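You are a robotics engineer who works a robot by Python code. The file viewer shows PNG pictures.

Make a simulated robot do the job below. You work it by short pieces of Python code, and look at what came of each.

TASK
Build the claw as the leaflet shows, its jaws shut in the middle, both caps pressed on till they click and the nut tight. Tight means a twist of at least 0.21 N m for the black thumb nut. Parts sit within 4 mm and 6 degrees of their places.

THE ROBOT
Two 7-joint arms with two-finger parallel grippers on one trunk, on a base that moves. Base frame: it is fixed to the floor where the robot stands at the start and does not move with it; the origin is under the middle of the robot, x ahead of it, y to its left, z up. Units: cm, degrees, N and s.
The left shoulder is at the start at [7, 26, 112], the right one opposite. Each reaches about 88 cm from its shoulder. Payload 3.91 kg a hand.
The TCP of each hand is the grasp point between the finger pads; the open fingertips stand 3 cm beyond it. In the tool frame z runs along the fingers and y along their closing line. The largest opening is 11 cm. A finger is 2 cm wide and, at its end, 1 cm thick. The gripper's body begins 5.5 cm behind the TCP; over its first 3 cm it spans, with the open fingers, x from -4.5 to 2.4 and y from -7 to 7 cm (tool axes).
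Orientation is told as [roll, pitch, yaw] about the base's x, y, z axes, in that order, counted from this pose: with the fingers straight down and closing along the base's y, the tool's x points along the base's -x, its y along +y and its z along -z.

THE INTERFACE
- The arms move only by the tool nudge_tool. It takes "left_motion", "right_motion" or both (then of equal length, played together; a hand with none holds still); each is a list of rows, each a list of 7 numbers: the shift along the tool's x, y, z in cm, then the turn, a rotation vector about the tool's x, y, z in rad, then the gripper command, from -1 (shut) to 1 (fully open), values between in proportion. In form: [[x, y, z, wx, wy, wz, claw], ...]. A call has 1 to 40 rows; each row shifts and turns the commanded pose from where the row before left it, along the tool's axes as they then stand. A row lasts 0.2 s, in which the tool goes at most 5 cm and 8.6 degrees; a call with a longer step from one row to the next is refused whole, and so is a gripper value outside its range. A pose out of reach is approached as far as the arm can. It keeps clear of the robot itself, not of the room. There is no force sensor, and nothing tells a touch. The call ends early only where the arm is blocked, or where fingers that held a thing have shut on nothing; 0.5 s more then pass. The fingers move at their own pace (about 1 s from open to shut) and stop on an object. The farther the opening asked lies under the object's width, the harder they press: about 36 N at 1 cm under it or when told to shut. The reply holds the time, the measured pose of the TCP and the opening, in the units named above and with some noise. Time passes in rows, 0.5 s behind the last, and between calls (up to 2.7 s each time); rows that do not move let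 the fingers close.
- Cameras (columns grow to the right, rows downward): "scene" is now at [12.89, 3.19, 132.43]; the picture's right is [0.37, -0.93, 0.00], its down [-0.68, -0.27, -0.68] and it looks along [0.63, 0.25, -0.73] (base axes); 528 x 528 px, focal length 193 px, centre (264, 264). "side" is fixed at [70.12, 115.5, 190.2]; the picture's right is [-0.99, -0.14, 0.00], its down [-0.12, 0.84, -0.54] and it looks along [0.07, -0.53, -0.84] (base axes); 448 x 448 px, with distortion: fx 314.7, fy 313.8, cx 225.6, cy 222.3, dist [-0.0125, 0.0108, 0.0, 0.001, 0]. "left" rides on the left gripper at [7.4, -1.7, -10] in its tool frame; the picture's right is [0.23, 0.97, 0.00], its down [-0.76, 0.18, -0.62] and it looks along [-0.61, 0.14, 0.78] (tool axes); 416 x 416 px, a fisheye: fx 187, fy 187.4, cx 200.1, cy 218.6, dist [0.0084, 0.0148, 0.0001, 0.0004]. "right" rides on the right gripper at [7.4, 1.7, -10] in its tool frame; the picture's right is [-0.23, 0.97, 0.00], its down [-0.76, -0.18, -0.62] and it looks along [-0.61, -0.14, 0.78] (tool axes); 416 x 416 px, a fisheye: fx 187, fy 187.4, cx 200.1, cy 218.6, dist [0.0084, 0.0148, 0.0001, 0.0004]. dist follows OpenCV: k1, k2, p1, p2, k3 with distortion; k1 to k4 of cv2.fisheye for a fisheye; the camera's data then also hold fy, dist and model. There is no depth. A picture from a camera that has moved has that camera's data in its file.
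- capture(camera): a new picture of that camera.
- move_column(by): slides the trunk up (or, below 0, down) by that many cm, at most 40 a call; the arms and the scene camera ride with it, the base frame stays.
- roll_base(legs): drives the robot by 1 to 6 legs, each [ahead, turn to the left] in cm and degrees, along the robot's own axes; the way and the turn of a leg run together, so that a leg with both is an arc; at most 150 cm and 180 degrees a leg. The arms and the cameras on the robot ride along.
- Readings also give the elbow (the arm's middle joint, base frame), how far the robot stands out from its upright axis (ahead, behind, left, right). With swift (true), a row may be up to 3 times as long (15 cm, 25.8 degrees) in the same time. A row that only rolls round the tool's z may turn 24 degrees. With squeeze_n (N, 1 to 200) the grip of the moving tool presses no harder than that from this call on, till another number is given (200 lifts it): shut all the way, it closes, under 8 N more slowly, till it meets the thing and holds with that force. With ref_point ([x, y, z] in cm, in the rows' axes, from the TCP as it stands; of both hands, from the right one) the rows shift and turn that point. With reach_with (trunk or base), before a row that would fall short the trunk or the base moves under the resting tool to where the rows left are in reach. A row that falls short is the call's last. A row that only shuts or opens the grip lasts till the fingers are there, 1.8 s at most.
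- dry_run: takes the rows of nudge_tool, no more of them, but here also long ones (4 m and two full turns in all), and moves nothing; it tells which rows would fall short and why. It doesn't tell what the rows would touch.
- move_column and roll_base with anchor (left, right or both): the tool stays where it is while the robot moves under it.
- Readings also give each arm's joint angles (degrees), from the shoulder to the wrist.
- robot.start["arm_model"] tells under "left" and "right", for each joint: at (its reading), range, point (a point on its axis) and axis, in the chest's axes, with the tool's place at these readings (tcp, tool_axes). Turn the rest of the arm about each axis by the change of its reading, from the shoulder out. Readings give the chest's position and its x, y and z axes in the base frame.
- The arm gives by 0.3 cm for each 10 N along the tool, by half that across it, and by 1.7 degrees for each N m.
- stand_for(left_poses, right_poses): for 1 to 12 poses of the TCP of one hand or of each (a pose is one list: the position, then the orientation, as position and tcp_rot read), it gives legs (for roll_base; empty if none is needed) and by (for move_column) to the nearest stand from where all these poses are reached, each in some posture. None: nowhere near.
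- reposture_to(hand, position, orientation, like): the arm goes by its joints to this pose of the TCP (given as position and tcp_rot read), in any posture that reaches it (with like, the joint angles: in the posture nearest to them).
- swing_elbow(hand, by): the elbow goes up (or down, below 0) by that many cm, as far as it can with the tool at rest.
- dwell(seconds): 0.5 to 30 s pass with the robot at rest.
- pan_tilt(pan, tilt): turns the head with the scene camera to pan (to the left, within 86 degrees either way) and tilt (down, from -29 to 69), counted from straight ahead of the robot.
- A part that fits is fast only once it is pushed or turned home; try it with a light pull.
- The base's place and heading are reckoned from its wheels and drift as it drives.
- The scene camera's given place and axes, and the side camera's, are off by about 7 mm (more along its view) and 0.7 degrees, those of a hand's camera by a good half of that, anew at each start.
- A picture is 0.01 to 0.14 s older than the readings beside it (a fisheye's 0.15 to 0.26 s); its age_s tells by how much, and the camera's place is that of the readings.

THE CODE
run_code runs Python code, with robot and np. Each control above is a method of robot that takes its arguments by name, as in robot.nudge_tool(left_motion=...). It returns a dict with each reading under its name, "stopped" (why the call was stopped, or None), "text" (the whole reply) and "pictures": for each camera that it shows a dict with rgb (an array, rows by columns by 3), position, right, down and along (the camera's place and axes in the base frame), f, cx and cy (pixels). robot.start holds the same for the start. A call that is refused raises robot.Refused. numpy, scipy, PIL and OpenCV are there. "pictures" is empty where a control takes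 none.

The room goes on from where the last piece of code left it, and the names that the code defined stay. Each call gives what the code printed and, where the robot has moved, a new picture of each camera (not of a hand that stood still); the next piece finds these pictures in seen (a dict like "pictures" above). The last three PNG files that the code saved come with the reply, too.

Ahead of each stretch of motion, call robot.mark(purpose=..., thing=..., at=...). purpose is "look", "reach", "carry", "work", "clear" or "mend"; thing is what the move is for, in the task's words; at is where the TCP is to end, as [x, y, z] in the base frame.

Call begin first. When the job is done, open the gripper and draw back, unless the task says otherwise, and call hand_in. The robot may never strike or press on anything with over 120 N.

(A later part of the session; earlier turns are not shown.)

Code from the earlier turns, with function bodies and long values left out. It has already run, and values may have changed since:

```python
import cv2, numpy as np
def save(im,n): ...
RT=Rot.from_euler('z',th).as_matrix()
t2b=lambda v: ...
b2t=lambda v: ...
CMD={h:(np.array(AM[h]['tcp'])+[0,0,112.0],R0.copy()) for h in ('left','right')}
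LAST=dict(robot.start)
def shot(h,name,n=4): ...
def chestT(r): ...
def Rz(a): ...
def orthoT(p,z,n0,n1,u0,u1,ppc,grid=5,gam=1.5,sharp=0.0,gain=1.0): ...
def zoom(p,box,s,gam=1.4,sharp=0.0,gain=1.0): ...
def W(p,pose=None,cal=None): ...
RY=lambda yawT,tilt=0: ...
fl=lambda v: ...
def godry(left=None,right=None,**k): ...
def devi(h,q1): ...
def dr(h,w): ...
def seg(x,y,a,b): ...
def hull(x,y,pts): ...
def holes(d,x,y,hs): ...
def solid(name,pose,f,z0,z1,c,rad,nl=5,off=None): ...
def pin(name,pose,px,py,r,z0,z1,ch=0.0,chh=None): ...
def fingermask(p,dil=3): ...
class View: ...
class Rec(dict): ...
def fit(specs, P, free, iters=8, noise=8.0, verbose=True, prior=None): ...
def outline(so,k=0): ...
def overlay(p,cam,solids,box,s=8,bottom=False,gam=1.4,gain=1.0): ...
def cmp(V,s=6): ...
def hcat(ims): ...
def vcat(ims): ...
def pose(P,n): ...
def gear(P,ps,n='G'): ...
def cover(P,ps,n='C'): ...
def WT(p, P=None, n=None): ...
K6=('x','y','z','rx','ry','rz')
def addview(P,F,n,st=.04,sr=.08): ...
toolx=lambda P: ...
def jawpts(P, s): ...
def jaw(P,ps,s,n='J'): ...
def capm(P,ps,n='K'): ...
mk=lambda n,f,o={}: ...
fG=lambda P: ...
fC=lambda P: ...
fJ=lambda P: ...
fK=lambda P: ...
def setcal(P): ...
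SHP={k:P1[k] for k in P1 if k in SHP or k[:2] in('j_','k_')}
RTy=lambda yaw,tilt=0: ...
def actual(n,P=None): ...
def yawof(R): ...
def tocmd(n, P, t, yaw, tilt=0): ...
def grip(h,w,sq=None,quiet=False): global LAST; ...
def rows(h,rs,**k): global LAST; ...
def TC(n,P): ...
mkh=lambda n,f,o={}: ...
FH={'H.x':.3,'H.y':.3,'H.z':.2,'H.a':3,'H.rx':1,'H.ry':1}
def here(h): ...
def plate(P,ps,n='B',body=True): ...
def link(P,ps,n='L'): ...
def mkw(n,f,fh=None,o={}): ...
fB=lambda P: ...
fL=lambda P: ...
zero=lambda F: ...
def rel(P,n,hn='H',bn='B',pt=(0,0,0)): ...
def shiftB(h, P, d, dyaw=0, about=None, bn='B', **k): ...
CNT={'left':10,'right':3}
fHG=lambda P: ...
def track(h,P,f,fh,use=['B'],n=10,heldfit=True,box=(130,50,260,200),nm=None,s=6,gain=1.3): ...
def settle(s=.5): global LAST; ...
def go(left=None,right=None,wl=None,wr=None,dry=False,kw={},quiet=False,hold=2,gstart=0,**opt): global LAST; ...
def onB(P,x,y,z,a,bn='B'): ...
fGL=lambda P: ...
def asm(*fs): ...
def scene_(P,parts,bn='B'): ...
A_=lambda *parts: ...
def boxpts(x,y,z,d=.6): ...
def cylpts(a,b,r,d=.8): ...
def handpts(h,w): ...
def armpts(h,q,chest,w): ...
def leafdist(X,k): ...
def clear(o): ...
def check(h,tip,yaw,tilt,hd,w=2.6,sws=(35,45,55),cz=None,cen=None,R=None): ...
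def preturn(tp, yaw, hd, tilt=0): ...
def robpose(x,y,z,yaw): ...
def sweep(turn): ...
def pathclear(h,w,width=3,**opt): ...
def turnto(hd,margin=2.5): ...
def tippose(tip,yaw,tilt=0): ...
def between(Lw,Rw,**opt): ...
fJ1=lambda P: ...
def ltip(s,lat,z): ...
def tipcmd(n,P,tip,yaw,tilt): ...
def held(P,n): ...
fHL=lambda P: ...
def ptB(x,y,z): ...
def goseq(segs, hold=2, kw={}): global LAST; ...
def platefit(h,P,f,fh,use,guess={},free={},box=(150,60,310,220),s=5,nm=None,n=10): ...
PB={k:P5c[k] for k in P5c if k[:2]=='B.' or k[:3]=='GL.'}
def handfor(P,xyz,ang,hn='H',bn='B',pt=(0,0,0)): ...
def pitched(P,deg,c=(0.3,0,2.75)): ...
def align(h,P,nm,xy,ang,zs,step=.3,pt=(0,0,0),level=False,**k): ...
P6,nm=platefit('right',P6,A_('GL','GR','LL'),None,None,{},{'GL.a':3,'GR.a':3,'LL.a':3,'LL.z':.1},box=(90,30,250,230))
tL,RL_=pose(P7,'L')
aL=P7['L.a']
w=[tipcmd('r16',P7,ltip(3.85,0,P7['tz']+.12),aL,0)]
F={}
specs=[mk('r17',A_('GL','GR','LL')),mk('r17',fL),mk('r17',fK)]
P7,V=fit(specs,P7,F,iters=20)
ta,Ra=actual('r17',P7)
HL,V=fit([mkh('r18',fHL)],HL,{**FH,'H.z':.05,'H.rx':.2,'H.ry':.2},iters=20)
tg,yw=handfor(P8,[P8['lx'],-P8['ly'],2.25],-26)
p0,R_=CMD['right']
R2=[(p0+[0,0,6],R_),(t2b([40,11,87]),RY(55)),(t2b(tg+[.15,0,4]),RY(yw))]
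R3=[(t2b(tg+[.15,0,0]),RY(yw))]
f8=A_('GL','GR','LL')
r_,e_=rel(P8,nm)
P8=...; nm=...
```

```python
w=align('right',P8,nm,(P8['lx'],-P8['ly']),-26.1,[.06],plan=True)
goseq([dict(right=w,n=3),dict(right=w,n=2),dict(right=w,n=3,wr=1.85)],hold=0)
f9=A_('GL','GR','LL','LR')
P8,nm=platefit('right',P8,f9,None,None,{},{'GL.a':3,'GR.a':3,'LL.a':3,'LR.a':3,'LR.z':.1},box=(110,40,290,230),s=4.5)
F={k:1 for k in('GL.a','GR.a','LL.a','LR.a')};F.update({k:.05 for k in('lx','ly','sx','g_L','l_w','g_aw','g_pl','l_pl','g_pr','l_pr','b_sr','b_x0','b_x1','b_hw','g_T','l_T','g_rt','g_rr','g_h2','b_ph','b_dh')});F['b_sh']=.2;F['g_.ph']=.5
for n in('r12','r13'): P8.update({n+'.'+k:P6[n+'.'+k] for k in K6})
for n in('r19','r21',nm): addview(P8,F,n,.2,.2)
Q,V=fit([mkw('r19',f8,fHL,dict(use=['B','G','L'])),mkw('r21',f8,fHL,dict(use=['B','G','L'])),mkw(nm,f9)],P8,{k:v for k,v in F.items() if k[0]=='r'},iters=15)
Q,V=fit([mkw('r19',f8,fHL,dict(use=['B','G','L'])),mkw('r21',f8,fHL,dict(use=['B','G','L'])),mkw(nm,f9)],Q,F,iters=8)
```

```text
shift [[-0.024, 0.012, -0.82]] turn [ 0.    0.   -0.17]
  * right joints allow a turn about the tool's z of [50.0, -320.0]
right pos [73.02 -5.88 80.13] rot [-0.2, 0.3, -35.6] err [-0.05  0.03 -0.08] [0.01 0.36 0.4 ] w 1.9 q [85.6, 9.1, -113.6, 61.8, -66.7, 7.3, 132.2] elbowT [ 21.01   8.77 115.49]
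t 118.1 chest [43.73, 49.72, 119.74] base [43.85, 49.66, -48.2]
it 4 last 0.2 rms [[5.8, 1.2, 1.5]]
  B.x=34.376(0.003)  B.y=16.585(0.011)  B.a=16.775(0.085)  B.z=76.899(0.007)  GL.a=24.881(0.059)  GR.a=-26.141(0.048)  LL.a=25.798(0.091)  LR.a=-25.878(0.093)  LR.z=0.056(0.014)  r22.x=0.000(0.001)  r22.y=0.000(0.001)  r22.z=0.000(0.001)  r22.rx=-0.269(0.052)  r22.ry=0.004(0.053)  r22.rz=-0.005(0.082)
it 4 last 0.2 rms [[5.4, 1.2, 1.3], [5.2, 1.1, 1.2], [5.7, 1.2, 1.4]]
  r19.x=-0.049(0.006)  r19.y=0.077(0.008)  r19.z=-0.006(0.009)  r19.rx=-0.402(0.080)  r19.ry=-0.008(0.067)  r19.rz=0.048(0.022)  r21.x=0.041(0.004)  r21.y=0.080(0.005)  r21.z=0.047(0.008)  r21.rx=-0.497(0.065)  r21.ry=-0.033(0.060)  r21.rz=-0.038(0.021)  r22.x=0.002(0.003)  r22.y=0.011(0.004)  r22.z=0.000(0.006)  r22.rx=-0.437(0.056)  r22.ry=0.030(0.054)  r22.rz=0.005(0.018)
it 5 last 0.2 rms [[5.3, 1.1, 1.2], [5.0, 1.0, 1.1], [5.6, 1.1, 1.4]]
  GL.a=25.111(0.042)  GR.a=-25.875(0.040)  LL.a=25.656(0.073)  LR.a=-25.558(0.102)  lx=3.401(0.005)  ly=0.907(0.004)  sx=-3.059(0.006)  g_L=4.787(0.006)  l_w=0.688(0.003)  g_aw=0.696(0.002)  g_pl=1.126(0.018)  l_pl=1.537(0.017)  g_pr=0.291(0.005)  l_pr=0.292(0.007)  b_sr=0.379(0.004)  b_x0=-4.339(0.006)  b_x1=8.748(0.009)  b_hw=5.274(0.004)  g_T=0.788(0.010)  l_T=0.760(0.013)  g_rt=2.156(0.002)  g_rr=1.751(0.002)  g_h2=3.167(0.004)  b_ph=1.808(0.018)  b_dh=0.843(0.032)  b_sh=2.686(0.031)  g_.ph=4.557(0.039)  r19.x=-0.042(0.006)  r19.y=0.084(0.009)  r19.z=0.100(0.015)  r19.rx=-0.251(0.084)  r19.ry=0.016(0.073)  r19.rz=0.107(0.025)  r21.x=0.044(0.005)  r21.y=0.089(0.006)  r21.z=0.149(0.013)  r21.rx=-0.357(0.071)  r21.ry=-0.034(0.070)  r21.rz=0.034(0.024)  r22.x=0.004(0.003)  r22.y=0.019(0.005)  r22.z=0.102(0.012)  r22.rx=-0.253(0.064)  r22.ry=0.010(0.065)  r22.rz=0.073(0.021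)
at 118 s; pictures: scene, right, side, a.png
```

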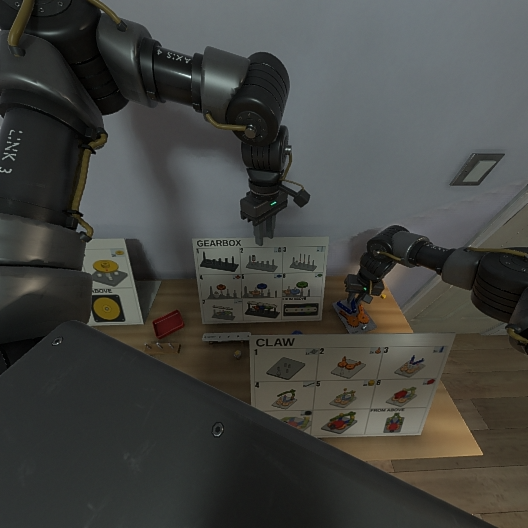

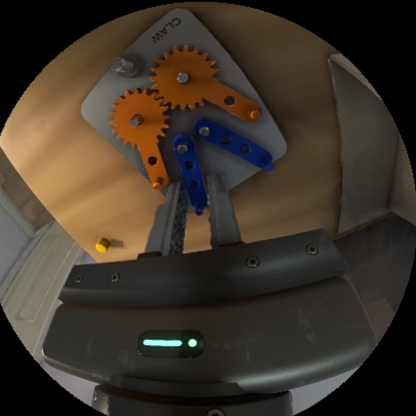

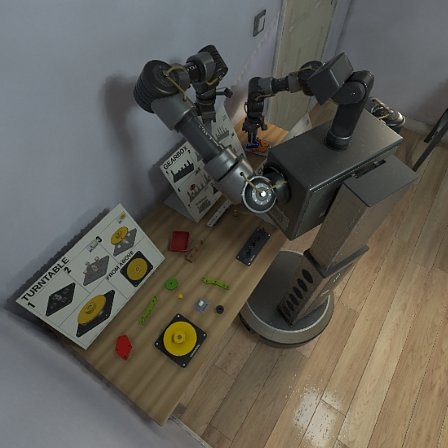

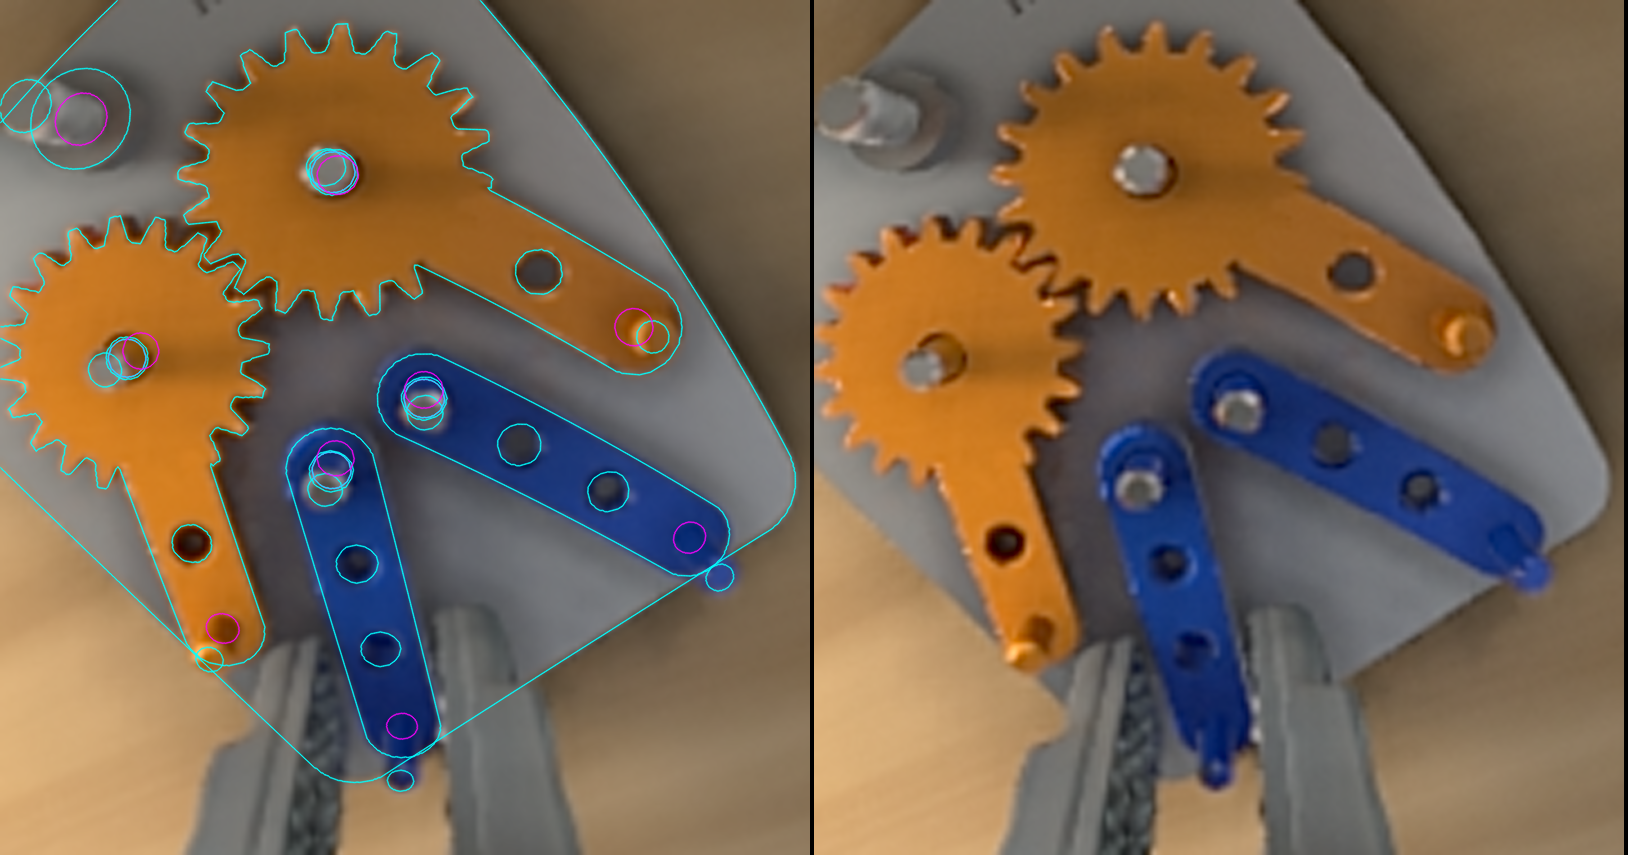

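```python
for k in F:
    if k in SHP: SHP[k]=Q[k]
SHP.update(g_T=.78,l_T=.78,j_T=.78,c_T=.78,b_dh=.82,j_x2=3.575)
PB.update({k:Q[k] for k in('B.x','B.y','B.a','GL.a','GR.a','LL.a','LR.a')});PB['B.z']=76.82
P7cap={k:P7[k] for k in('K.x','K.y')}
p0,R_=CMD['right']
pR_=preturn([21,80,110],191,49);pL_=preturn([9,99,110],269,49);print(b2t(pR_[0]),b2t(pL_[0]))
R1=[(p0+[0,0,3.0],R_)];R2=[(p0+[0,0,12],Rz(15)@R_),(t2b([36,21,108]),RY(60)),pR_]
L2=[(t2b([40,50,110]),RY(120)),pL_]
print(pathclear('right',R1+R2,3),pathclear('left',L2,3),between(L2,R1+R2))
robot.mark(purpose='clear',thing='second blue link',at=fl(pR_[0]))
goseq([dict(right=R1,n=2),dict(right=R2,left=L2,wr=3,step=4.5,rnd=5,astep=8.4)],hold=0)
robot.mark(purpose='reach',thing='green jaws',at=fl(t2b([9.3,87.5,83])))
turnto(49)
r23=shot('right','r23',6);l28=shot('left','l28',6);CNT.update(left=28,right=23)
save(hcat([orthoT(W(l28),76.9,0,35,80,130,15,5),orthoT(W(r23),76.9,0,35,80,130,15,5)]),'a.png')
```

```text
[ 26.47  32.9  110.  ] [ 40.46  50.48 110.  ]
fing:6.7c body:7.0g flange:9.6g cam:10.3g j6:8.2g j5:8.9w fing:5.9g body:7.6w flange:10.0w cam:5.2w j6:8.2w j5:7.6w 11.177029080775071
  * left joints allow a turn about the tool's z of [210.0, -130.0]
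  * right joints allow a turn about the tool's z of [110.0, -230.0]
left pos [ 87.15  25.49 110.06] rot [0.2, -0.1, 171.3] err [-0.18  0.07  0.06] [-0.18  0.13 -0.21] w 2.99 q [127.6, 23.2, -111.7, 113.7, -70.5, 29.0, 38.7] elbowT [ 38.22  74.82 141.06]
right pos [ 66.89  15.97 110.03] rot [0.0, -0.1, 93.7] err [-0.04 -0.03  0.03] [0.1  0.01 0.19] w 3.0 q [129.0, 8.5, -105.2, 117.5, -63.3, 29.9, 58.7] elbowT [ 14.19  12.13 143.11]
t 123.0 chest [43.75, 49.59, 119.91] base [43.85, 49.66, -48.2]
left fing:8.2g body:11.1w flange:12.1w cam:6.4w j6:10.7w j5:13.0w fore:12.2w elb:9.0w up:13.7w
right fing:6.8c body:12.9c flange:18.3c cam:15.6w j6:19.2w j5:21.7w fore:14.4w elb:10.3w up:13.0c
left pos [ 80.65  82.76 109.97] rot [0.2, 0.0, -117.8] err [-0.21 -0.11 -0.03] [-0.09 -0.18 -0.26] w 2.99 q [127.6, 23.2, -111.7, 113.6, -70.6, 29.0, 38.5] elbowT [-14.8 104.9 140.8]
right pos [ 83.19  60.45 109.95] rot [-0.1, 0.0, 164.6] err [ 0.08 -0.06 -0.05] [ 0.1  -0.03  0.14] w 3.0 q [128.9, 8.6, -105.2, 117.5, -63.4, 29.9, 58.7] elbowT [ 36.52  61.73 143.19]
t 126.6 chest [43.79, 49.56, 119.91] base [43.82, 49.66, 22.8]
[[0.9241, 0.3821, -0.0002], [-0.3821, 0.9241, 0.0006], [0.0004, -0.0004, 1.0]] 22.464281661836797 T [ -9.28  52.49 119.91] 49.164281661836796
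at 127 s; pictures: scene, right, left, side, a.png
```

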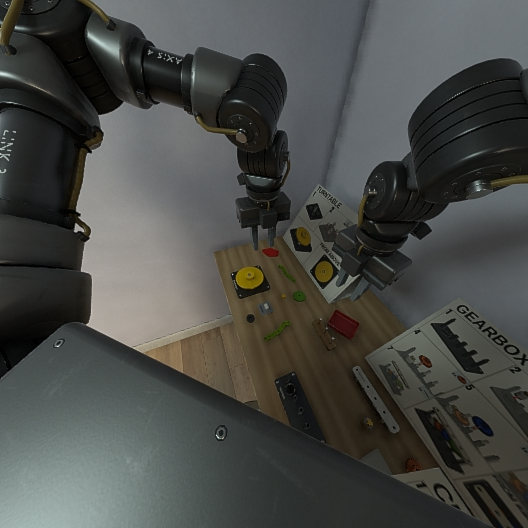

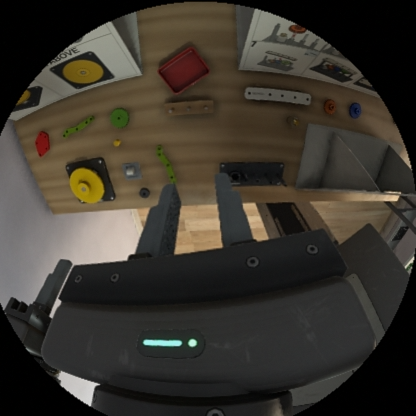

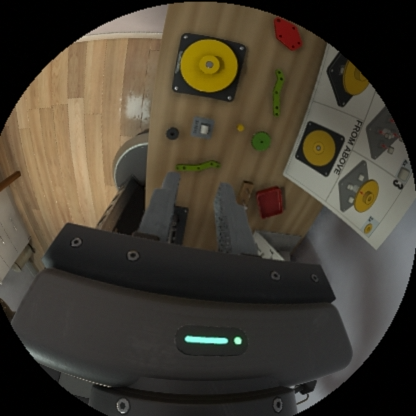

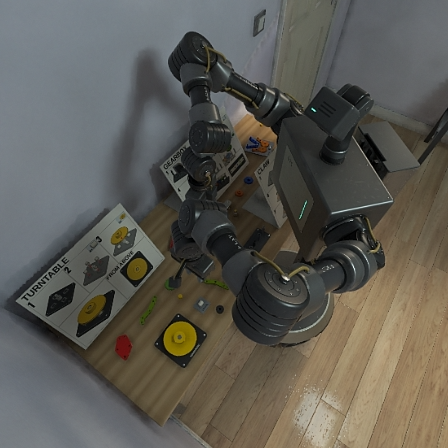

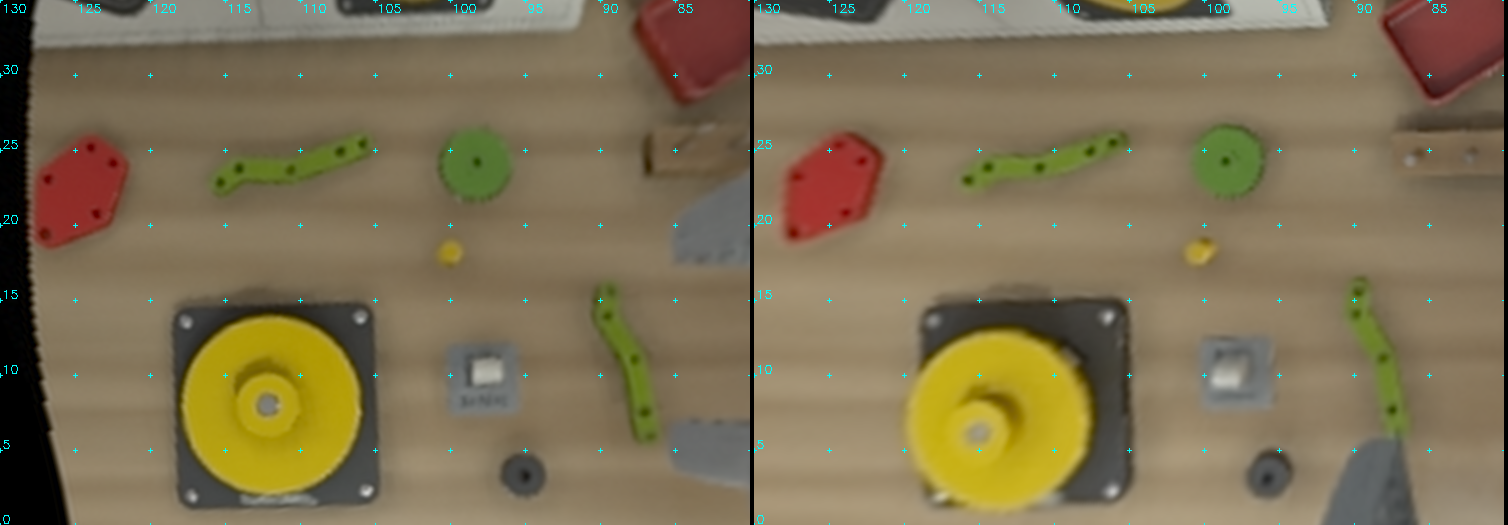

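```python
P9={**SHP,'tz':76.15,'J.x':25.1,'J.y':107.3,'J.a':109.2,'I.x':7.6,'I.y':87.15,'I.a':10.9,'K.x':18.3,'K.y':100.1,'C.x':22.3,'C.y':125.25,'C.a':-36.1}
fJ1=lambda P:jaw(P,pose(P,'I'),-1,'I')
def ptip(P,k,s,z,lat=0): t_,R_=pose(P,k);v=t_+R_@[s,lat,0];v[2]=z;return v
Lw=[tippose(ptip(P9,'J',2,95),289.2),tippose(ptip(P9,'J',2,79.5),289.2)]
Rw=[tippose(ptip(P9,'I',2,93),190.9),tippose(ptip(P9,'I',2,79.5),190.9)]
print(pathclear('left',Lw,rnd=8),'\n',pathclear('right',Rw,rnd=8),between(Lw,Rw,rnd=8))
t=go(Lw+[tippose(ptip(P9,'J',2,76),289.2)],Rw+[tippose(ptip(P9,'I',2,76),190.9)],dry=True,rnd=8);print(t)
if t[1]=='every row is in reach':
    robot.mark(purpose='reach',thing='green jaws',at=fl(Lw[-1][0]))
    godry(Lw,Rw,rnd=8)
    r24=shot('right','r24',10);l29=shot('left','l29',10);CNT.update(left=29,right=24)
```

```text
fing:6.5t body:7.8t flange:12.6t cam:15.4t j6:13.6t j5:16.7t 
 fing:23.3t body:11.8t flange:16.7t cam:15.3t j6:21.8t j5:28.5w 9.607185454417328
(12, 'every row is in reach')
  * left joints allow a turn about the tool's z of [210.0, -180.0]
  * right joints allow a turn about the tool's z of [120.0, -230.0]
left pos [99.35 84.88 82.46] rot [0.3, 0.0, -97.8] err [-0.05 -0.18 -0.04] [-0.04 -0.3  -0.3 ] w 2.99 q [89.9, -2.2, -128.4, 48.0, -59.2, 24.3, 26.9] elbowT [  3.13 100.93 118.16]
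right pos [76.39 72.22 82.34] rot [-0.1, 0.0, 164.6] err [ 0.02 -0.18 -0.16] [ 0.1  -0.03  0.4 ] w 3.0 q [92.9, -17.8, -118.2, 92.4, -60.8, 1.6, 57.7] elbowT [ 27.27  76.51 120.09]
t 129.6 chest [43.78, 49.63, 119.97] base [43.82, 49.66, 22.7]
at 130 s; pictures: scene, right, left, side
```

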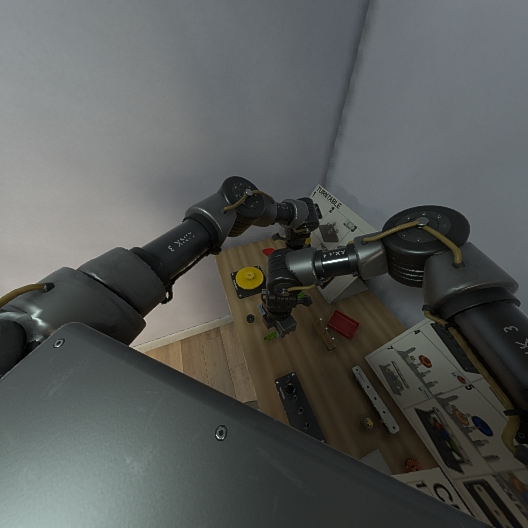

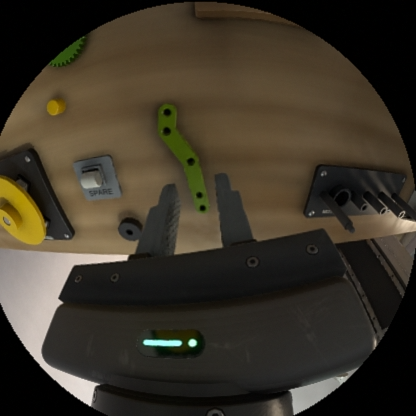

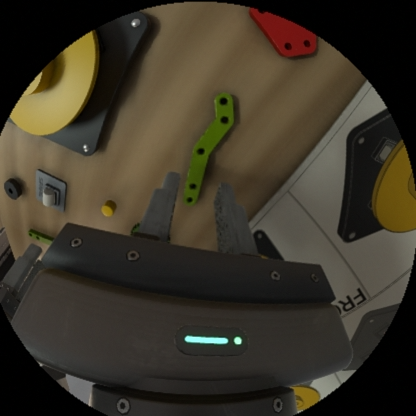

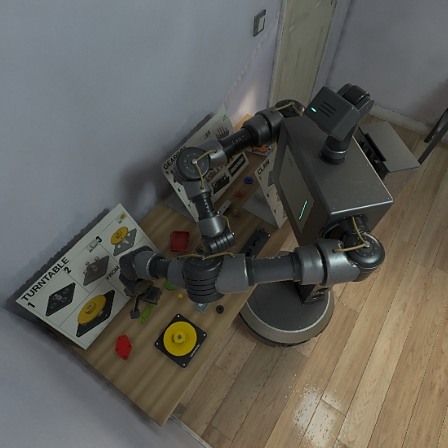

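```python
def nut(P,ps,n='N'):
    r,hr=P['n_r'],P['n_hr'];f=lambda x,y:np.maximum(np.hypot(x,y)-r,hr-np.hypot(x,y))
    return [solid(n+'b',ps,f,0,P['n_h'],(0,0),r+.1,7)]
fN=lambda P:nut(P,(np.array([P['N.x'],P['N.y'],P['tz']]),np.eye(3)))
P9.update({'N.x':3.4,'N.y':95.3,'n_r':1.4,'n_hr':.4,'n_h':1.0})
specs=[mk('l29',fJ),mk('r24',fJ1),mk('l29',fK),mk('r24',fK),mk('l29',fN),mk('r24',fN),mk('l29',fC)]
F={k:1 for k in('J.x','J.y','J.a','I.x','I.y','I.a','K.x','K.y','N.x','N.y','C.x','C.y','C.a')}
for n in('l29','r24'): addview(P9,F,n,.05,.12)
P9,V=fit(specs,P9,F,iters=15)
F.update({k:.05 for k in P9 if k[:2] in('j_','k_')});F['j_x2']=.005;F.update(tz=.2,n_r=.2,n_hr=.1,n_h=.3,k_h=.2)
P9,V=fit(specs,P9,F,iters=15,prior=zero(F))
ims=[overlay(p,*b(P9),v.box,6 if i<2 else 9,gain=1.3) for i,((p,b,o),v) in enumerate(zip(specs,V))]
save(hcat(ims[:2]),'a.png');save(vcat([hcat(ims[2:6]),hcat([zoom(p,v.box,9,gain=1.6,sharp=.5) for (p,b,o),v in zip(specs,V)][2:6])]),'b.png')
```

```text
it 14 last 1.0 rms [[5.6, 0.4, 1.5], [4.4, 0.4, 1.2], [4.2, 0.3, 1.2], [3.7, 0.5, 1.2], [4.2, 0.2, 0.4], [14.0, 0.6, 0.7], [2.9, 0.8, 0.5]]
  J.x=24.946(0.019)  J.y=107.613(0.021)  J.a=109.268(0.092)  I.x=7.668(0.021)  I.y=87.434(0.026)  I.a=11.145(0.103)  K.x=18.223(0.020)  K.y=100.374(0.023)  N.x=3.264(0.031)  N.y=95.315(0.032)  C.x=22.015(0.036)  C.y=125.452(0.025)  C.a=-35.883(0.261)  l29.x=0.043(0.019)  l29.y=0.062(0.024)  l29.z=0.052(0.017)  l29.rx=0.029(0.076)  l29.ry=-0.188(0.059)  l29.rz=-0.081(0.074)  r24.x=0.138(0.021)  r24.y=0.089(0.027)  r24.z=0.084(0.014)  r24.rx=0.150(0.093)  r24.ry=-0.039(0.093)  r24.rz=-0.074(0.084)
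it 11 last 0.2 rms [[4.1, 0.5, 1.2], [4.0, 0.4, 1.0], [5.0, 0.2, 0.9], [3.6, 0.5, 1.3], [4.4, 0.2, 0.4], [3.7, 0.2, 0.3], [2.9, 0.8, 0.5]]
  J.x=24.908(0.020)  J.y=107.674(0.025)  J.a=109.501(0.132)  I.x=7.720(0.027)  I.y=87.288(0.024)  I.a=11.143(0.141)  K.x=18.155(0.020)  K.y=100.303(0.023)  N.x=3.263(0.034)  N.y=95.554(0.026)  C.x=22.069(0.038)  C.y=125.498(0.032)  C.a=-36.085(0.266)  l29.x=0.037(0.019)  l29.y=0.100(0.025)  l29.z=0.055(0.029)  l29.rx=0.048(0.082)  l29.ry=-0.108(0.063)  l29.rz=-0.337(0.075)  r24.x=0.132(0.023)  r24.y=-0.025(0.025)  r24.z=-0.029(0.030)  r24.rx=-0.032(0.096)  r24.ry=-0.166(0.099)  r24.rz=0.190(0.080)  j_x0=-1.531(0.012)  j_y0=-0.004(0.012)  j_x2=3.572(0.005)  j_x3=6.708(0.012)  j_y3=-1.270(0.011)  j_x4=8.209(0.014)  j_y4=-0.785(0.013)  j_w=0.733(0.004)  j_hr=0.340(0.003)  j_T=0.762(0.026)  k_r=0.750(0.006)  k_h=0.975(0.023)  tz=76.166(0.033)  n_r=1.424(0.007)  n_hr=0.421(0.011)  n_h=1.086(0.017)
at 130 s; pictures: a.png, b.png
```

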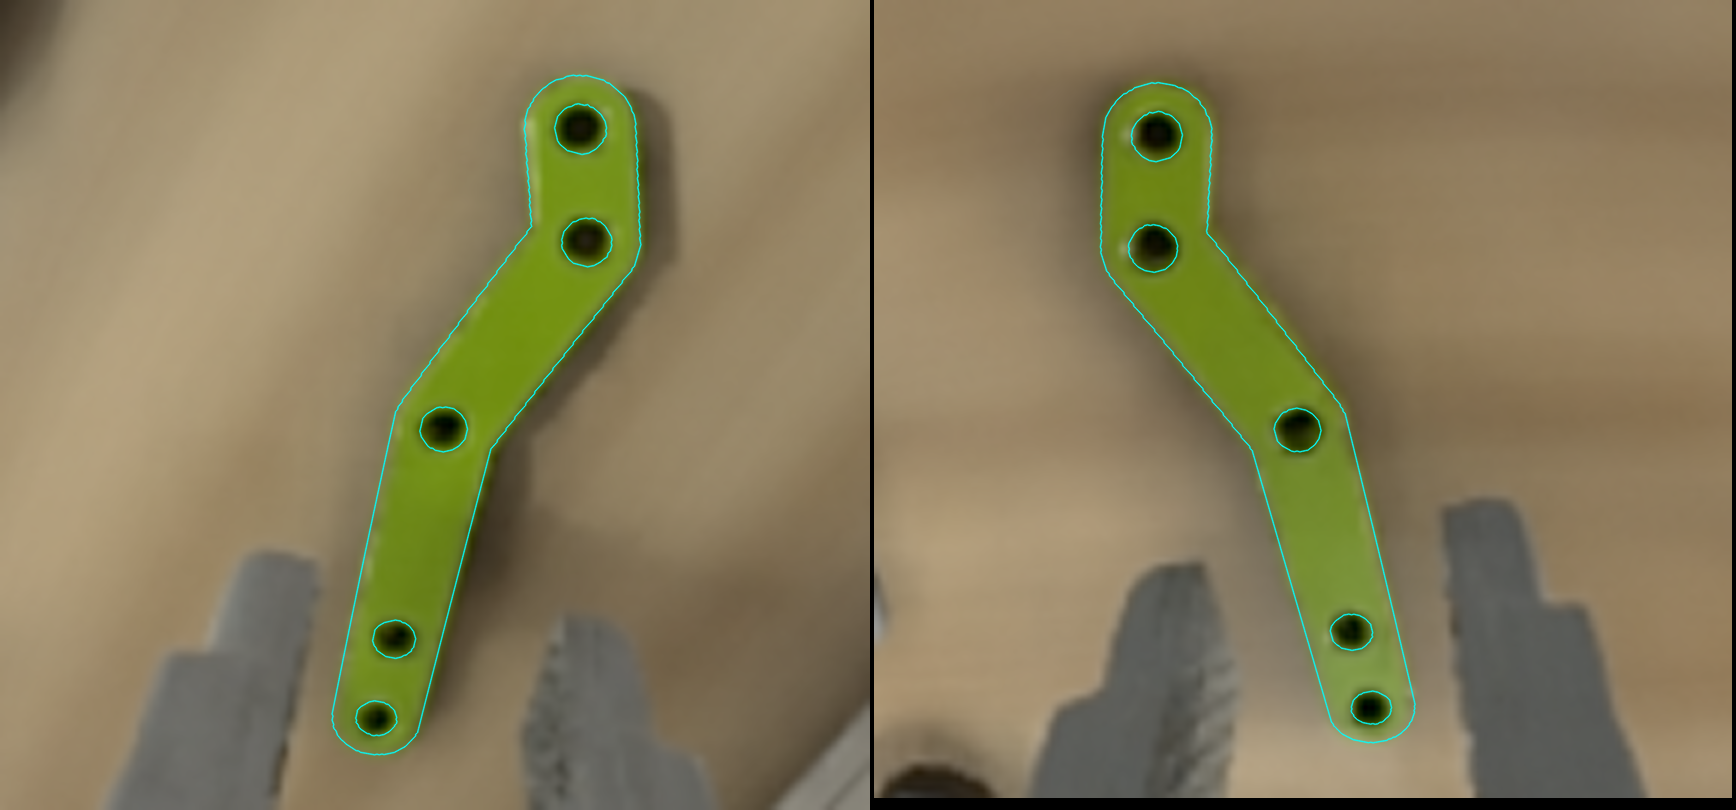

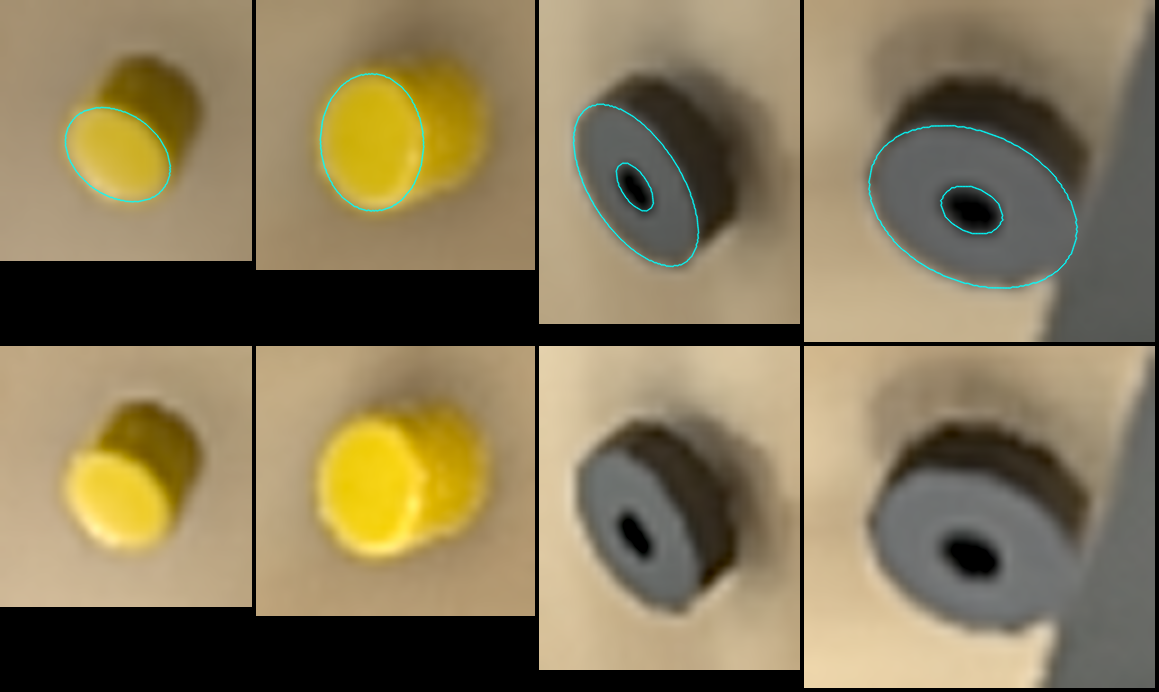

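```python
SHP.update({k:P9[k] for k in P9 if k[:2] in('j_','n_')});SHP.update(k_r=.76,k_h=1.1,j_y0=0)
Lw=[tipcmd('l29',P9,ptip(P9,'J',2,P9['tz']+.12),P9['J.a']+180,0)];Rw=[tipcmd('r24',P9,ptip(P9,'I',2,P9['tz']+.12),P9['I.a']+180,0)]
robot.mark(purpose='reach',thing='green jaws',at=fl(Lw[-1][0]))
goseq([dict(left=Lw,right=Rw,n=4),dict(left=Lw,right=Rw,n=6,wl=0,wr=0)],hold=0,kw=dict(squeeze_n=30))
r25=shot('right','r25',10);l30=shot('left','l30',10);CNT.update(left=30,right=25)
fHJL=lambda P:jaw(P,held(P,'H'),1,'H');fHJR=lambda P:jaw(P,held(P,'H'),-1,'H')
h0={**SHP,'H.x':-2,'H.y':0,'H.z':3.12,'H.a':180,'H.rx':0,'H.ry':0};FH2={**FH,'H.rx':.2,'H.ry':.2}
HJL,V1=fit([mkh('l30',fHJL,dict(dil=1))],h0,FH2,iters=20);HJR,V2=fit([mkh('r25',fHJR,dict(dil=1))],h0,FH2,iters=20)
save(hcat([overlay(l30,TC('l30',HJL),fHJL(HJL),(150,85,270,240),6,gain=1.3),overlay(r25,TC('r25',HJR),fHJR(HJR),(130,85,250,240),6,gain=1.3)]),'a.png')
```

```text
* left joints allow a turn about the tool's z of [210.0, -130.0]
  * right joints allow a turn about the tool's z of [120.0, -230.0]
left pos [99.31 85.51 79.25] rot [0.2, 0.1, -96.9] err [ 0.04 -0.13 -0.05] [ 0.08 -0.21 -0.31] w 1.27 q [85.0, -3.2, -126.9, 41.0, -60.1, 22.9, 22.9] elbowT [  3.38 100.05 114.9 ]
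right pos [76.37 72.74 79.42] rot [0.0, -0.1, 164.0] err [-0.01  0.05 -0.04] [0.03 0.1  0.13] w 1.3 q [86.4, -17.4, -116.6, 87.5, -64.3, -2.3, 53.5] elbowT [ 27.29  76.47 116.22]
t 132.6 chest [43.79, 49.51, 119.91] base [43.82, 49.66, 22.7]
it 9 last 0.2 rms [[4.3, 0.4, 1.7]]
  H.x=-1.927(0.005)  H.y=-0.049(0.007)  H.z=3.101(0.015)  H.a=180.390(0.062)  H.rx=-0.027(0.186)  H.ry=-0.072(0.152)
it 4 last 0.2 rms [[3.8, 0.3, 1.1]]
  H.x=-2.011(0.006)  H.y=0.032(0.010)  H.z=3.193(0.021)  H.a=180.075(0.088)  H.rx=0.071(0.190)  H.ry=0.037(0.172)
at 133 s; pictures: scene, right, left, side, a.png
```

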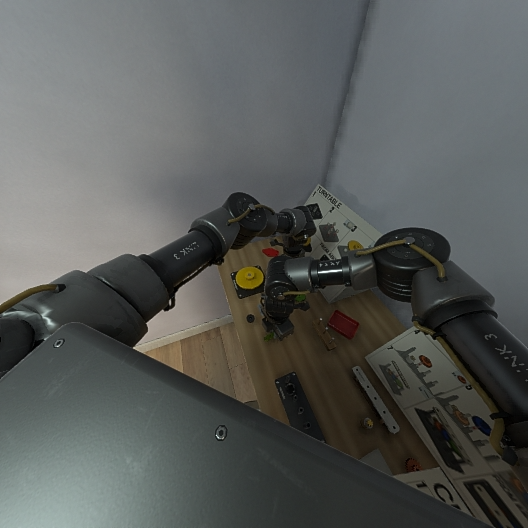

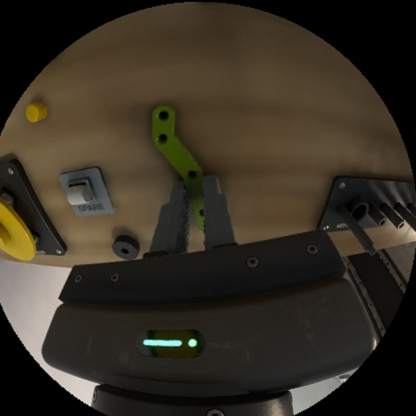

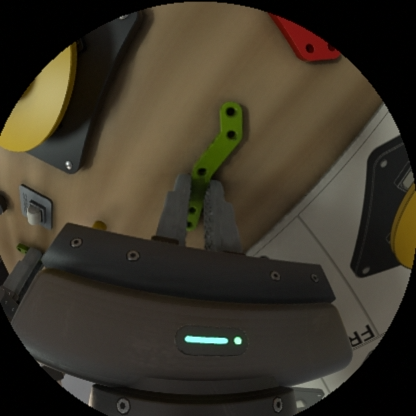

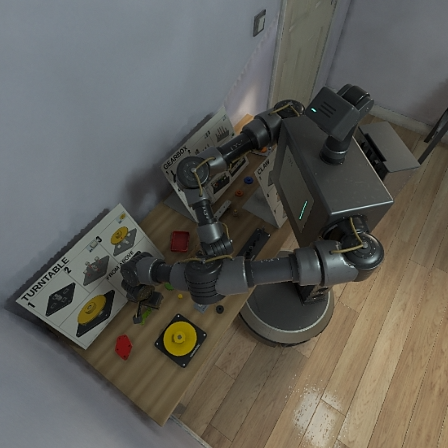

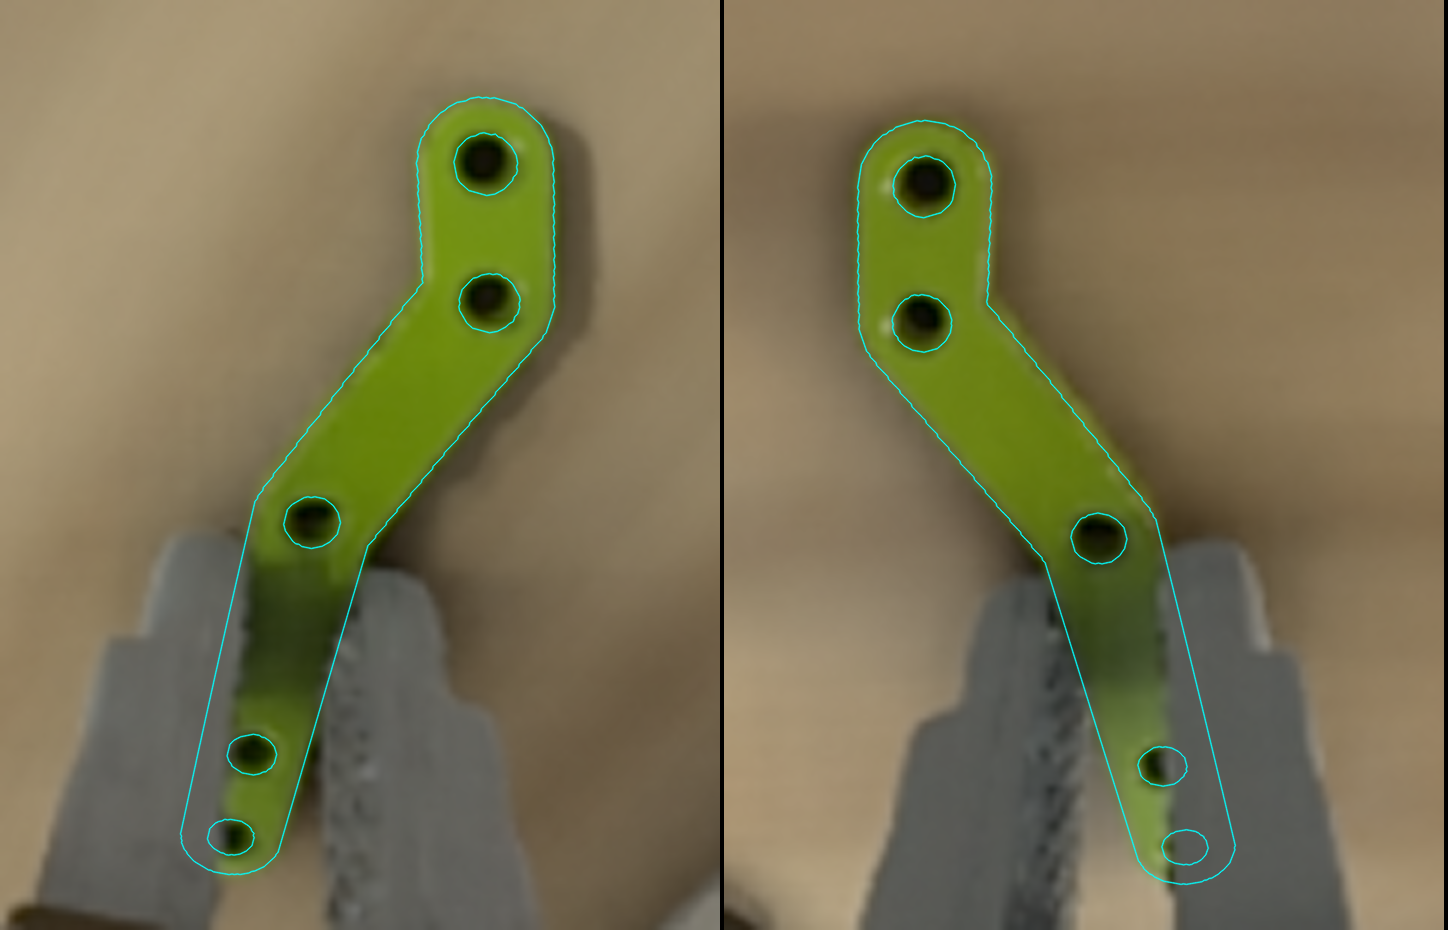

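```python
import inspect
print(here('left'),here('right'))
print(HJL,HJR)
print(PB)
print(SHP)
```

```text
(array([ 24.07, 109.65,  79.3 ]), np.float64(-69.89247143533383)) (array([ 9.44, 87.79, 79.46]), np.float64(-169.43355191719746))
{'sig': np.float64(0.6261145702626864), 'amt': np.float64(0.5174938124256933), 'sig2': np.float64(1.7004905418945968), 'sigc': np.float64(1.1540105926906303), 'g_rt': np.float64(2.155636130230001), 'g_rr': np.float64(1.7506637461845778), 'g_w0': np.float64(0.18795965110197535), 'g_w1': np.float64(0.0765717596213303), 'g_aw': np.float64(0.6956526754158425), 'g_L': np.float64(4.78668026028124), 'g_hr': np.float64(0.32755420717907685), 'g_h2': np.float64(3.166948640562912), 'g_T': 0.78, 'g_pr': np.float64(0.2905673682794062), 'g_pl': np.float64(1.1262014371291857), 'g_ch': 0.06, 'gy': np.float64(2.0093132473300366), 'lx': np.float64(3.4011530572631465), 'ly': np.float64(0.9070816612138641), 'sx': np.float64(-3.0585011449245543), 'c_m': np.float64(0.8141861050993773), 'c_T': 0.78, 'c_hr': np.float64(0.29958924205574816), 'c_sr': np.float64(0.42130370506823334), 'g_.ph': np.float64(4.556647863417436), 'j_x0': np.float64(-1.5307872141360301), 'j_y0': 0, 'j_x2': np.float64(3.5723659007996527), 'j_x3': np.float64(6.707792993216781), 'j_y3': np.float64(-1.2701939188491167), 'j_x4': np.float64(8.209018014815129), 'j_y4': np.float64(-0.784793757899604), 'j_w': np.float64(0.7327164562374615), 'j_hr': np.float64(0.34022021382078793), 'j_T': np.float64(0.7615303003710575), 'k_r': 0.76, 'k_h': 1.1, 'b_x0': np.float64(-4.338902277463774), 'b_x1': np.float64(8.748437253969431), 'b_hw': np.float64(5.274331616759351), 'b_cr': np.float64(1.018499344850785), 'b_T': 0.8, 'b_pr': np.float64(0.2920653134317387), 'b_ph': np.float64(1.8080156216503573), 'b_ch': 0.05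, 'b_sr': np.float64(0.37882461024337943), 'b_dh': 0.82, 'b_sh': np.float64(2.686300730079679), 'b_dr': np.float64(0.7410815738639066), 'l_w': np.float64(0.6878576924881042), 'l_T': 0.78, 'l_pr': np.float64(0.2915485508526607), 'l_pl': np.float64(1.5366350325645184), 'n_r': np.float64(1.4236495766004638), 'n_hr': np.float64(0.42072196244847004), 'n_h': np.float64(1.085866129795962), 'H.x': np.float64(-1.9272918027422745), 'H.y': np.float64(-0.04890010017825584), 'H.z': np.float64(3.100799946142719), 'H.a': np.float64(180.39011750636777), 'H.rx': np.float64(-0.026984363084149515), 'H.ry': np.float64(-0.07152636286402766)} {'sig': np.float64(0.6261145702626864), 'amt': np.float64(0.5174938124256933), 'sig2': np.float64(1.7004905418945968), 'sigc': np.float64(1.1540105926906303), 'g_rt': np.float64(2.155636130230001), 'g_rr': np.float64(1.7506637461845778), 'g_w0': np.float64(0.18795965110197535), 'g_w1': np.float64(0.0765717596213303), 'g_aw': np.float64(0.6956526754158425), 'g_L': np.float64(4.78668026028124), 'g_hr': np.float64(0.32755420717907685), 'g_h2': np.float64(3.166948640562912), 'g_T': 0.78, 'g_pr': np.float64(0.2905673682794062), 'g_pl': np.float64(1.1262014371291857), 'g_ch': 0.06, 'gy': np.float64(2.0093132473300366), 'lx': np.float64(3.4011530572631465), 'ly': np.float64(0.9070816612138641), 'sx': np.float64(-3.0585011449245543), 'c_m': np.float64(0.8141861050993773), 'c_T': 0.78, 'c_hr': np.float64(0.29958924205574816), 'c_sr': np.float64(0.42130370506823334), 'g_.ph': np.float64(4.556647863417436), 'j_x0': np.float64(-1.5307872141360301), 'j_y0': 0, 'j_x2': np.float64(3.5723659007996527), 'j_x3': np.float64(6.707792993216781), 'j_y3': np.float64(-1.2701939188491167), 'j_x4': np.float64(8.209018014815129), 'j_y4': np.float64(-0.784793757899604), 'j_w': np.float64(0.7327164562374615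), 'j_hr': np.float64(0.34022021382078793), 'j_T': np.float64(0.7615303003710575), 'k_r': 0.76, 'k_h': 1.1, 'b_x0': np.float64(-4.338902277463774), 'b_x1': np.float64(8.748437253969431), 'b_hw': np.float64(5.274331616759351), 'b_cr': np.float64(1.018499344850785), 'b_T': 0.8, 'b_pr': np.float64(0.2920653134317387), 'b_ph': np.float64(1.8080156216503573), 'b_ch': 0.05, 'b_sr': np.float64(0.37882461024337943), 'b_dh': 0.82, 'b_sh': np.float64(2.686300730079679), 'b_dr': np.float64(0.7410815738639066), 'l_w': np.float64(0.6878576924881042), 'l_T': 0.78, 'l_pr': np.float64(0.2915485508526607), 'l_pl': np.float64(1.5366350325645184), 'n_r': np.float64(1.4236495766004638), 'n_hr': np.float64(0.42072196244847004), 'n_h': np.float64(1.085866129795962), 'H.x': np.float64(-2.0114269551376505), 'H.y': np.float64(0.0318944153470755), 'H.z': np.float64(3.192553892104648), 'H.a': np.float64(180.0751356572231), 'H.rx': np.float64(0.07066005635360653), 'H.ry': np.float64(0.03746541316661177)}
{'B.x': np.float64(34.37555337700813), 'B.y': np.float64(16.585075079972004), 'B.z': 76.82, 'B.a': np.float64(16.774728626966418), 'GL.a': np.float64(25.111378507724858), 'GL.z': 0, 'GL.x': 0, 'GL.y': 0, 'GR.a': np.float64(-25.87480854123637), 'GR.x': 0, 'GR.y': 0, 'GR.z': 0, 'LL.x': 0, 'LL.y': 0, 'LL.z': 0, 'LL.a': np.float64(25.655884130256528), 'LR.x': 0, 'LR.y': 0, 'LR.z': 0, 'LR.a': np.float64(-25.55766590805078)}
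{'g_rt': np.float64(2.155636130230001), 'g_rr': np.float64(1.7506637461845778), 'g_w0': np.float64(0.18795965110197535), 'g_w1': np.float64(0.0765717596213303), 'g_aw': np.float64(0.6956526754158425), 'g_L': np.float64(4.78668026028124), 'g_hr': np.float64(0.32755420717907685), 'g_h2': np.float64(3.166948640562912), 'g_T': 0.78, 'g_pr': np.float64(0.2905673682794062), 'g_pl': np.float64(1.1262014371291857), 'g_ch': 0.06, 'gy': np.float64(2.0093132473300366), 'lx': np.float64(3.4011530572631465), 'ly': np.float64(0.9070816612138641), 'sx': np.float64(-3.0585011449245543), 'c_m': np.float64(0.8141861050993773), 'c_T': 0.78, 'c_hr': np.float64(0.29958924205574816), 'c_sr': np.float64(0.42130370506823334), 'g_.ph': np.float64(4.556647863417436), 'j_x0': np.float64(-1.5307872141360301), 'j_y0': 0, 'j_x2': np.float64(3.5723659007996527), 'j_x3': np.float64(6.707792993216781), 'j_y3': np.float64(-1.2701939188491167), 'j_x4': np.float64(8.209018014815129), 'j_y4': np.float64(-0.784793757899604), 'j_w': np.float64(0.7327164562374615), 'j_hr': np.float64(0.34022021382078793), 'j_T': np.float64(0.7615303003710575), 'k_r': 0.76, 'k_h': 1.1, 'b_x0': np.float64(-4.338902277463774), 'b_x1': np.float64(8.748437253969431), 'b_hw': np.float64(5.274331616759351), 'b_cr': np.float64(1.018499344850785), 'b_T': 0.8, 'b_pr': np.float64(0.2920653134317387), 'b_ph': np.float64(1.8080156216503573), 'b_ch': 0.05, 'b_sr': np.float64(0.37882461024337943), 'b_dh': 0.82, 'b_sh': np.float64(2.686300730079679), 'b_dr': np.float64(0.7410815738639066), 'l_w': np.float64(0.6878576924881042), 'l_T': 0.78, 'l_pr': np.float64(0.2915485508526607), 'l_pl': np.float64(1.5366350325645184), 'n_r': np.float64(1.4236495766004638), 'n_hr': np.float64(0.42072196244847004), 'n_h': np.float64(1.085866129795962)}
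at 133 s; pictures: none, as the robot has not moved
```

```python
HJL_={k:v for k,v in HJL.items() if k.startswith('H.')};HJR_={k:v for k,v in HJR.items() if k.startswith('H.')}
IMG={k:HJL[k] for k in('sig','amt','sig2','sigc')}
PL={**IMG,**SHP,**PB,**HJL_};PR={**IMG,**SHP,**PB,**HJR_}
def pins(P,s):
    G,L=('GL','LL') if s>0 else ('GR','LR')
    a=np.radians(P[G+'.a']);b=np.radians(P[L+'.a'])
    g=np.array([P['g_L']*np.cos(a)+P[G+'.x'],s*P['gy']+P['g_L']*np.sin(a)+P[G+'.y']])
    l=np.array([P['lx']+P['g_L']*np.cos(b)+P[L+'.x'],s*P['ly']+P['g_L']*np.sin(b)+P[L+'.y']])
    return g,l,np.degrees(np.arctan2(*(l-g)[::-1])),np.linalg.norm(l-g)
for s,P in((1,PL),(-1,PR)):
    g,l,a,d=pins(P,s);print(g,l,a,d,handfor(P,[*g,.78],a))
print(chestT(LAST),b2t(chestT(LAST)[0]))
pl,yl=here('left');pr,yr=here('right')
Lw=[(t2b(pl+[0,0,5]),CMD['left'][1]),(t2b(pl+[-1,-1,16]),RY(yl-5,0)),preturn([33,25.5,110],179,-45)]
Rw=[(t2b(pr+[0,0,5]),CMD['right'][1]),(t2b(pr+[1,0,26]),RY(yr+60,0)),preturn([26,17.5,110],215,-22)]
for h,w in(('left',Lw),('right',Rw)):
    print(h,b2t(w[-1][0]),yawof(RT.T@w[-1][1]),pathclear(h,w))
print(between(Lw,Rw))
print(go(Lw,Rw,dry=True))
```

```text
[4.33 4.04] [7.72 2.98] -17.421409963127857 3.5442318597892903 (array([39.29, 21.62, 80.7 ]), np.float64(-181.0367988425292))
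[ 4.31 -4.1 ] [ 7.72 -2.97] 18.26180102868301 3.5936450233583916 (array([41.31, 15.08, 80.79]), np.float64(-145.03860600157367))
(array([ 43.79,  49.51, 119.91]), np.float64(22.420649667971176)) [ -9.26  52.44 119.91]
left [ 14.57  96.53 110.  ] -86.87935033202882 fing:5.9t body:6.5t flange:11.3t cam:12.2t j6:12.3t j5:15.4t
right [ 35.21  74.5  110.  ] -73.87935033202884 fing:11.5g body:8.7t flange:13.6t cam:12.2t j6:14.9w j5:14.3w
5.852908136646667
(18, 'every row is in reach')
at 133 s; pictures: scene, side
```

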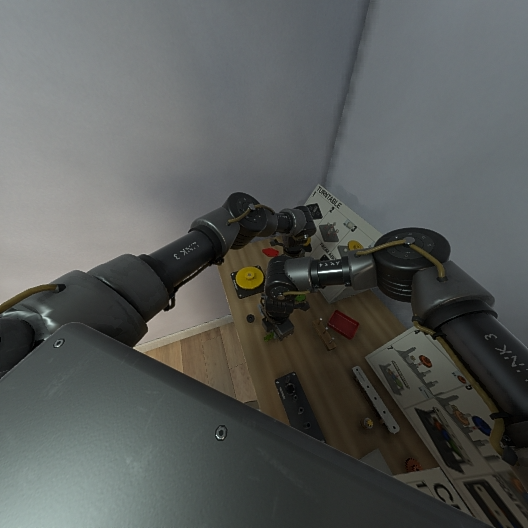

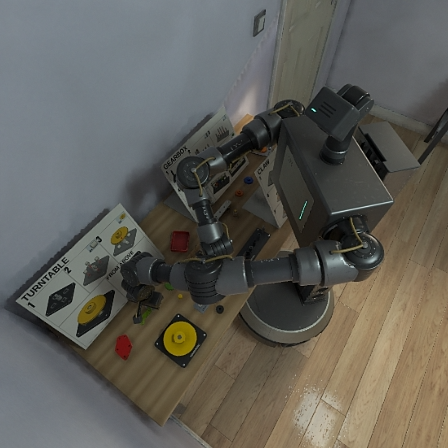

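```python
Lw=[(t2b(pl+[0,0,5]),CMD['left'][1]),(t2b(pl+[-2,0,20]),RY(yl-5,0)),preturn([33,26,110],179,-45)]
Rw=[(t2b(pr+[0,0,5]),CMD['right'][1]),(t2b(pr+[4,-4,25]),RY(yr+45,0)),preturn([25,16.5,110],215,-22)]
for h,w in(('left',Lw),('right',Rw)): print(h,pathclear(h,w))
b_=between(Lw,Rw);print(b_)
assert b_>6
robot.mark(purpose='carry',thing='green jaws',at=fl(Lw[-1][0]))
godry(Lw,Rw)
print(sweep(-94))
```

```text
left fing:5.9t body:6.5t flange:11.3t cam:12.2t j6:12.3t j5:15.4t
right fing:10.8g body:8.7t flange:13.6t cam:12.2t j6:14.3w j5:13.7w
12.372919496646526
  * left joints allow a turn about the tool's z of [220.0, -130.0]
  * right joints allow a turn about the tool's z of [230.0, -110.0]
left pos [ 84.27  78.21 109.93] rot [0.1, -0.1, -114.0] err [-0.16 -0.17 -0.07] [-0.13 -0.05 -0.42] w 1.27 q [127.0, 14.4, -112.4, 106.1, -67.8, 31.0, 44.3] elbowT [ -9.4  102.61 141.76]
right pos [ 93.47  47.7  109.88] rot [0.1, 0.1, -100.3] err [ 0.05 -0.12 -0.12] [ 0.08 -0.12  0.28] w 1.3 q [129.1, 29.8, -112.6, 119.3, -71.8, 28.1, -59.9] elbowT [ 45.18  50.78 140.38]
t 136.6 chest [43.8, 49.5, 119.86] base [43.82, 49.66, 22.7]
left fing:8.3g body:10.3w flange:12.0w cam:7.2w j6:10.8w j5:13.3w fore:10.9w elb:7.3w up:11.2w
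right fing:4.2c body:9.3w flange:11.9w cam:9.8w j6:10.3w j5:12.7w fore:6.4w elb:2.7w up:7.1w
2.7
at 137 s; pictures: scene, right, left, side
```

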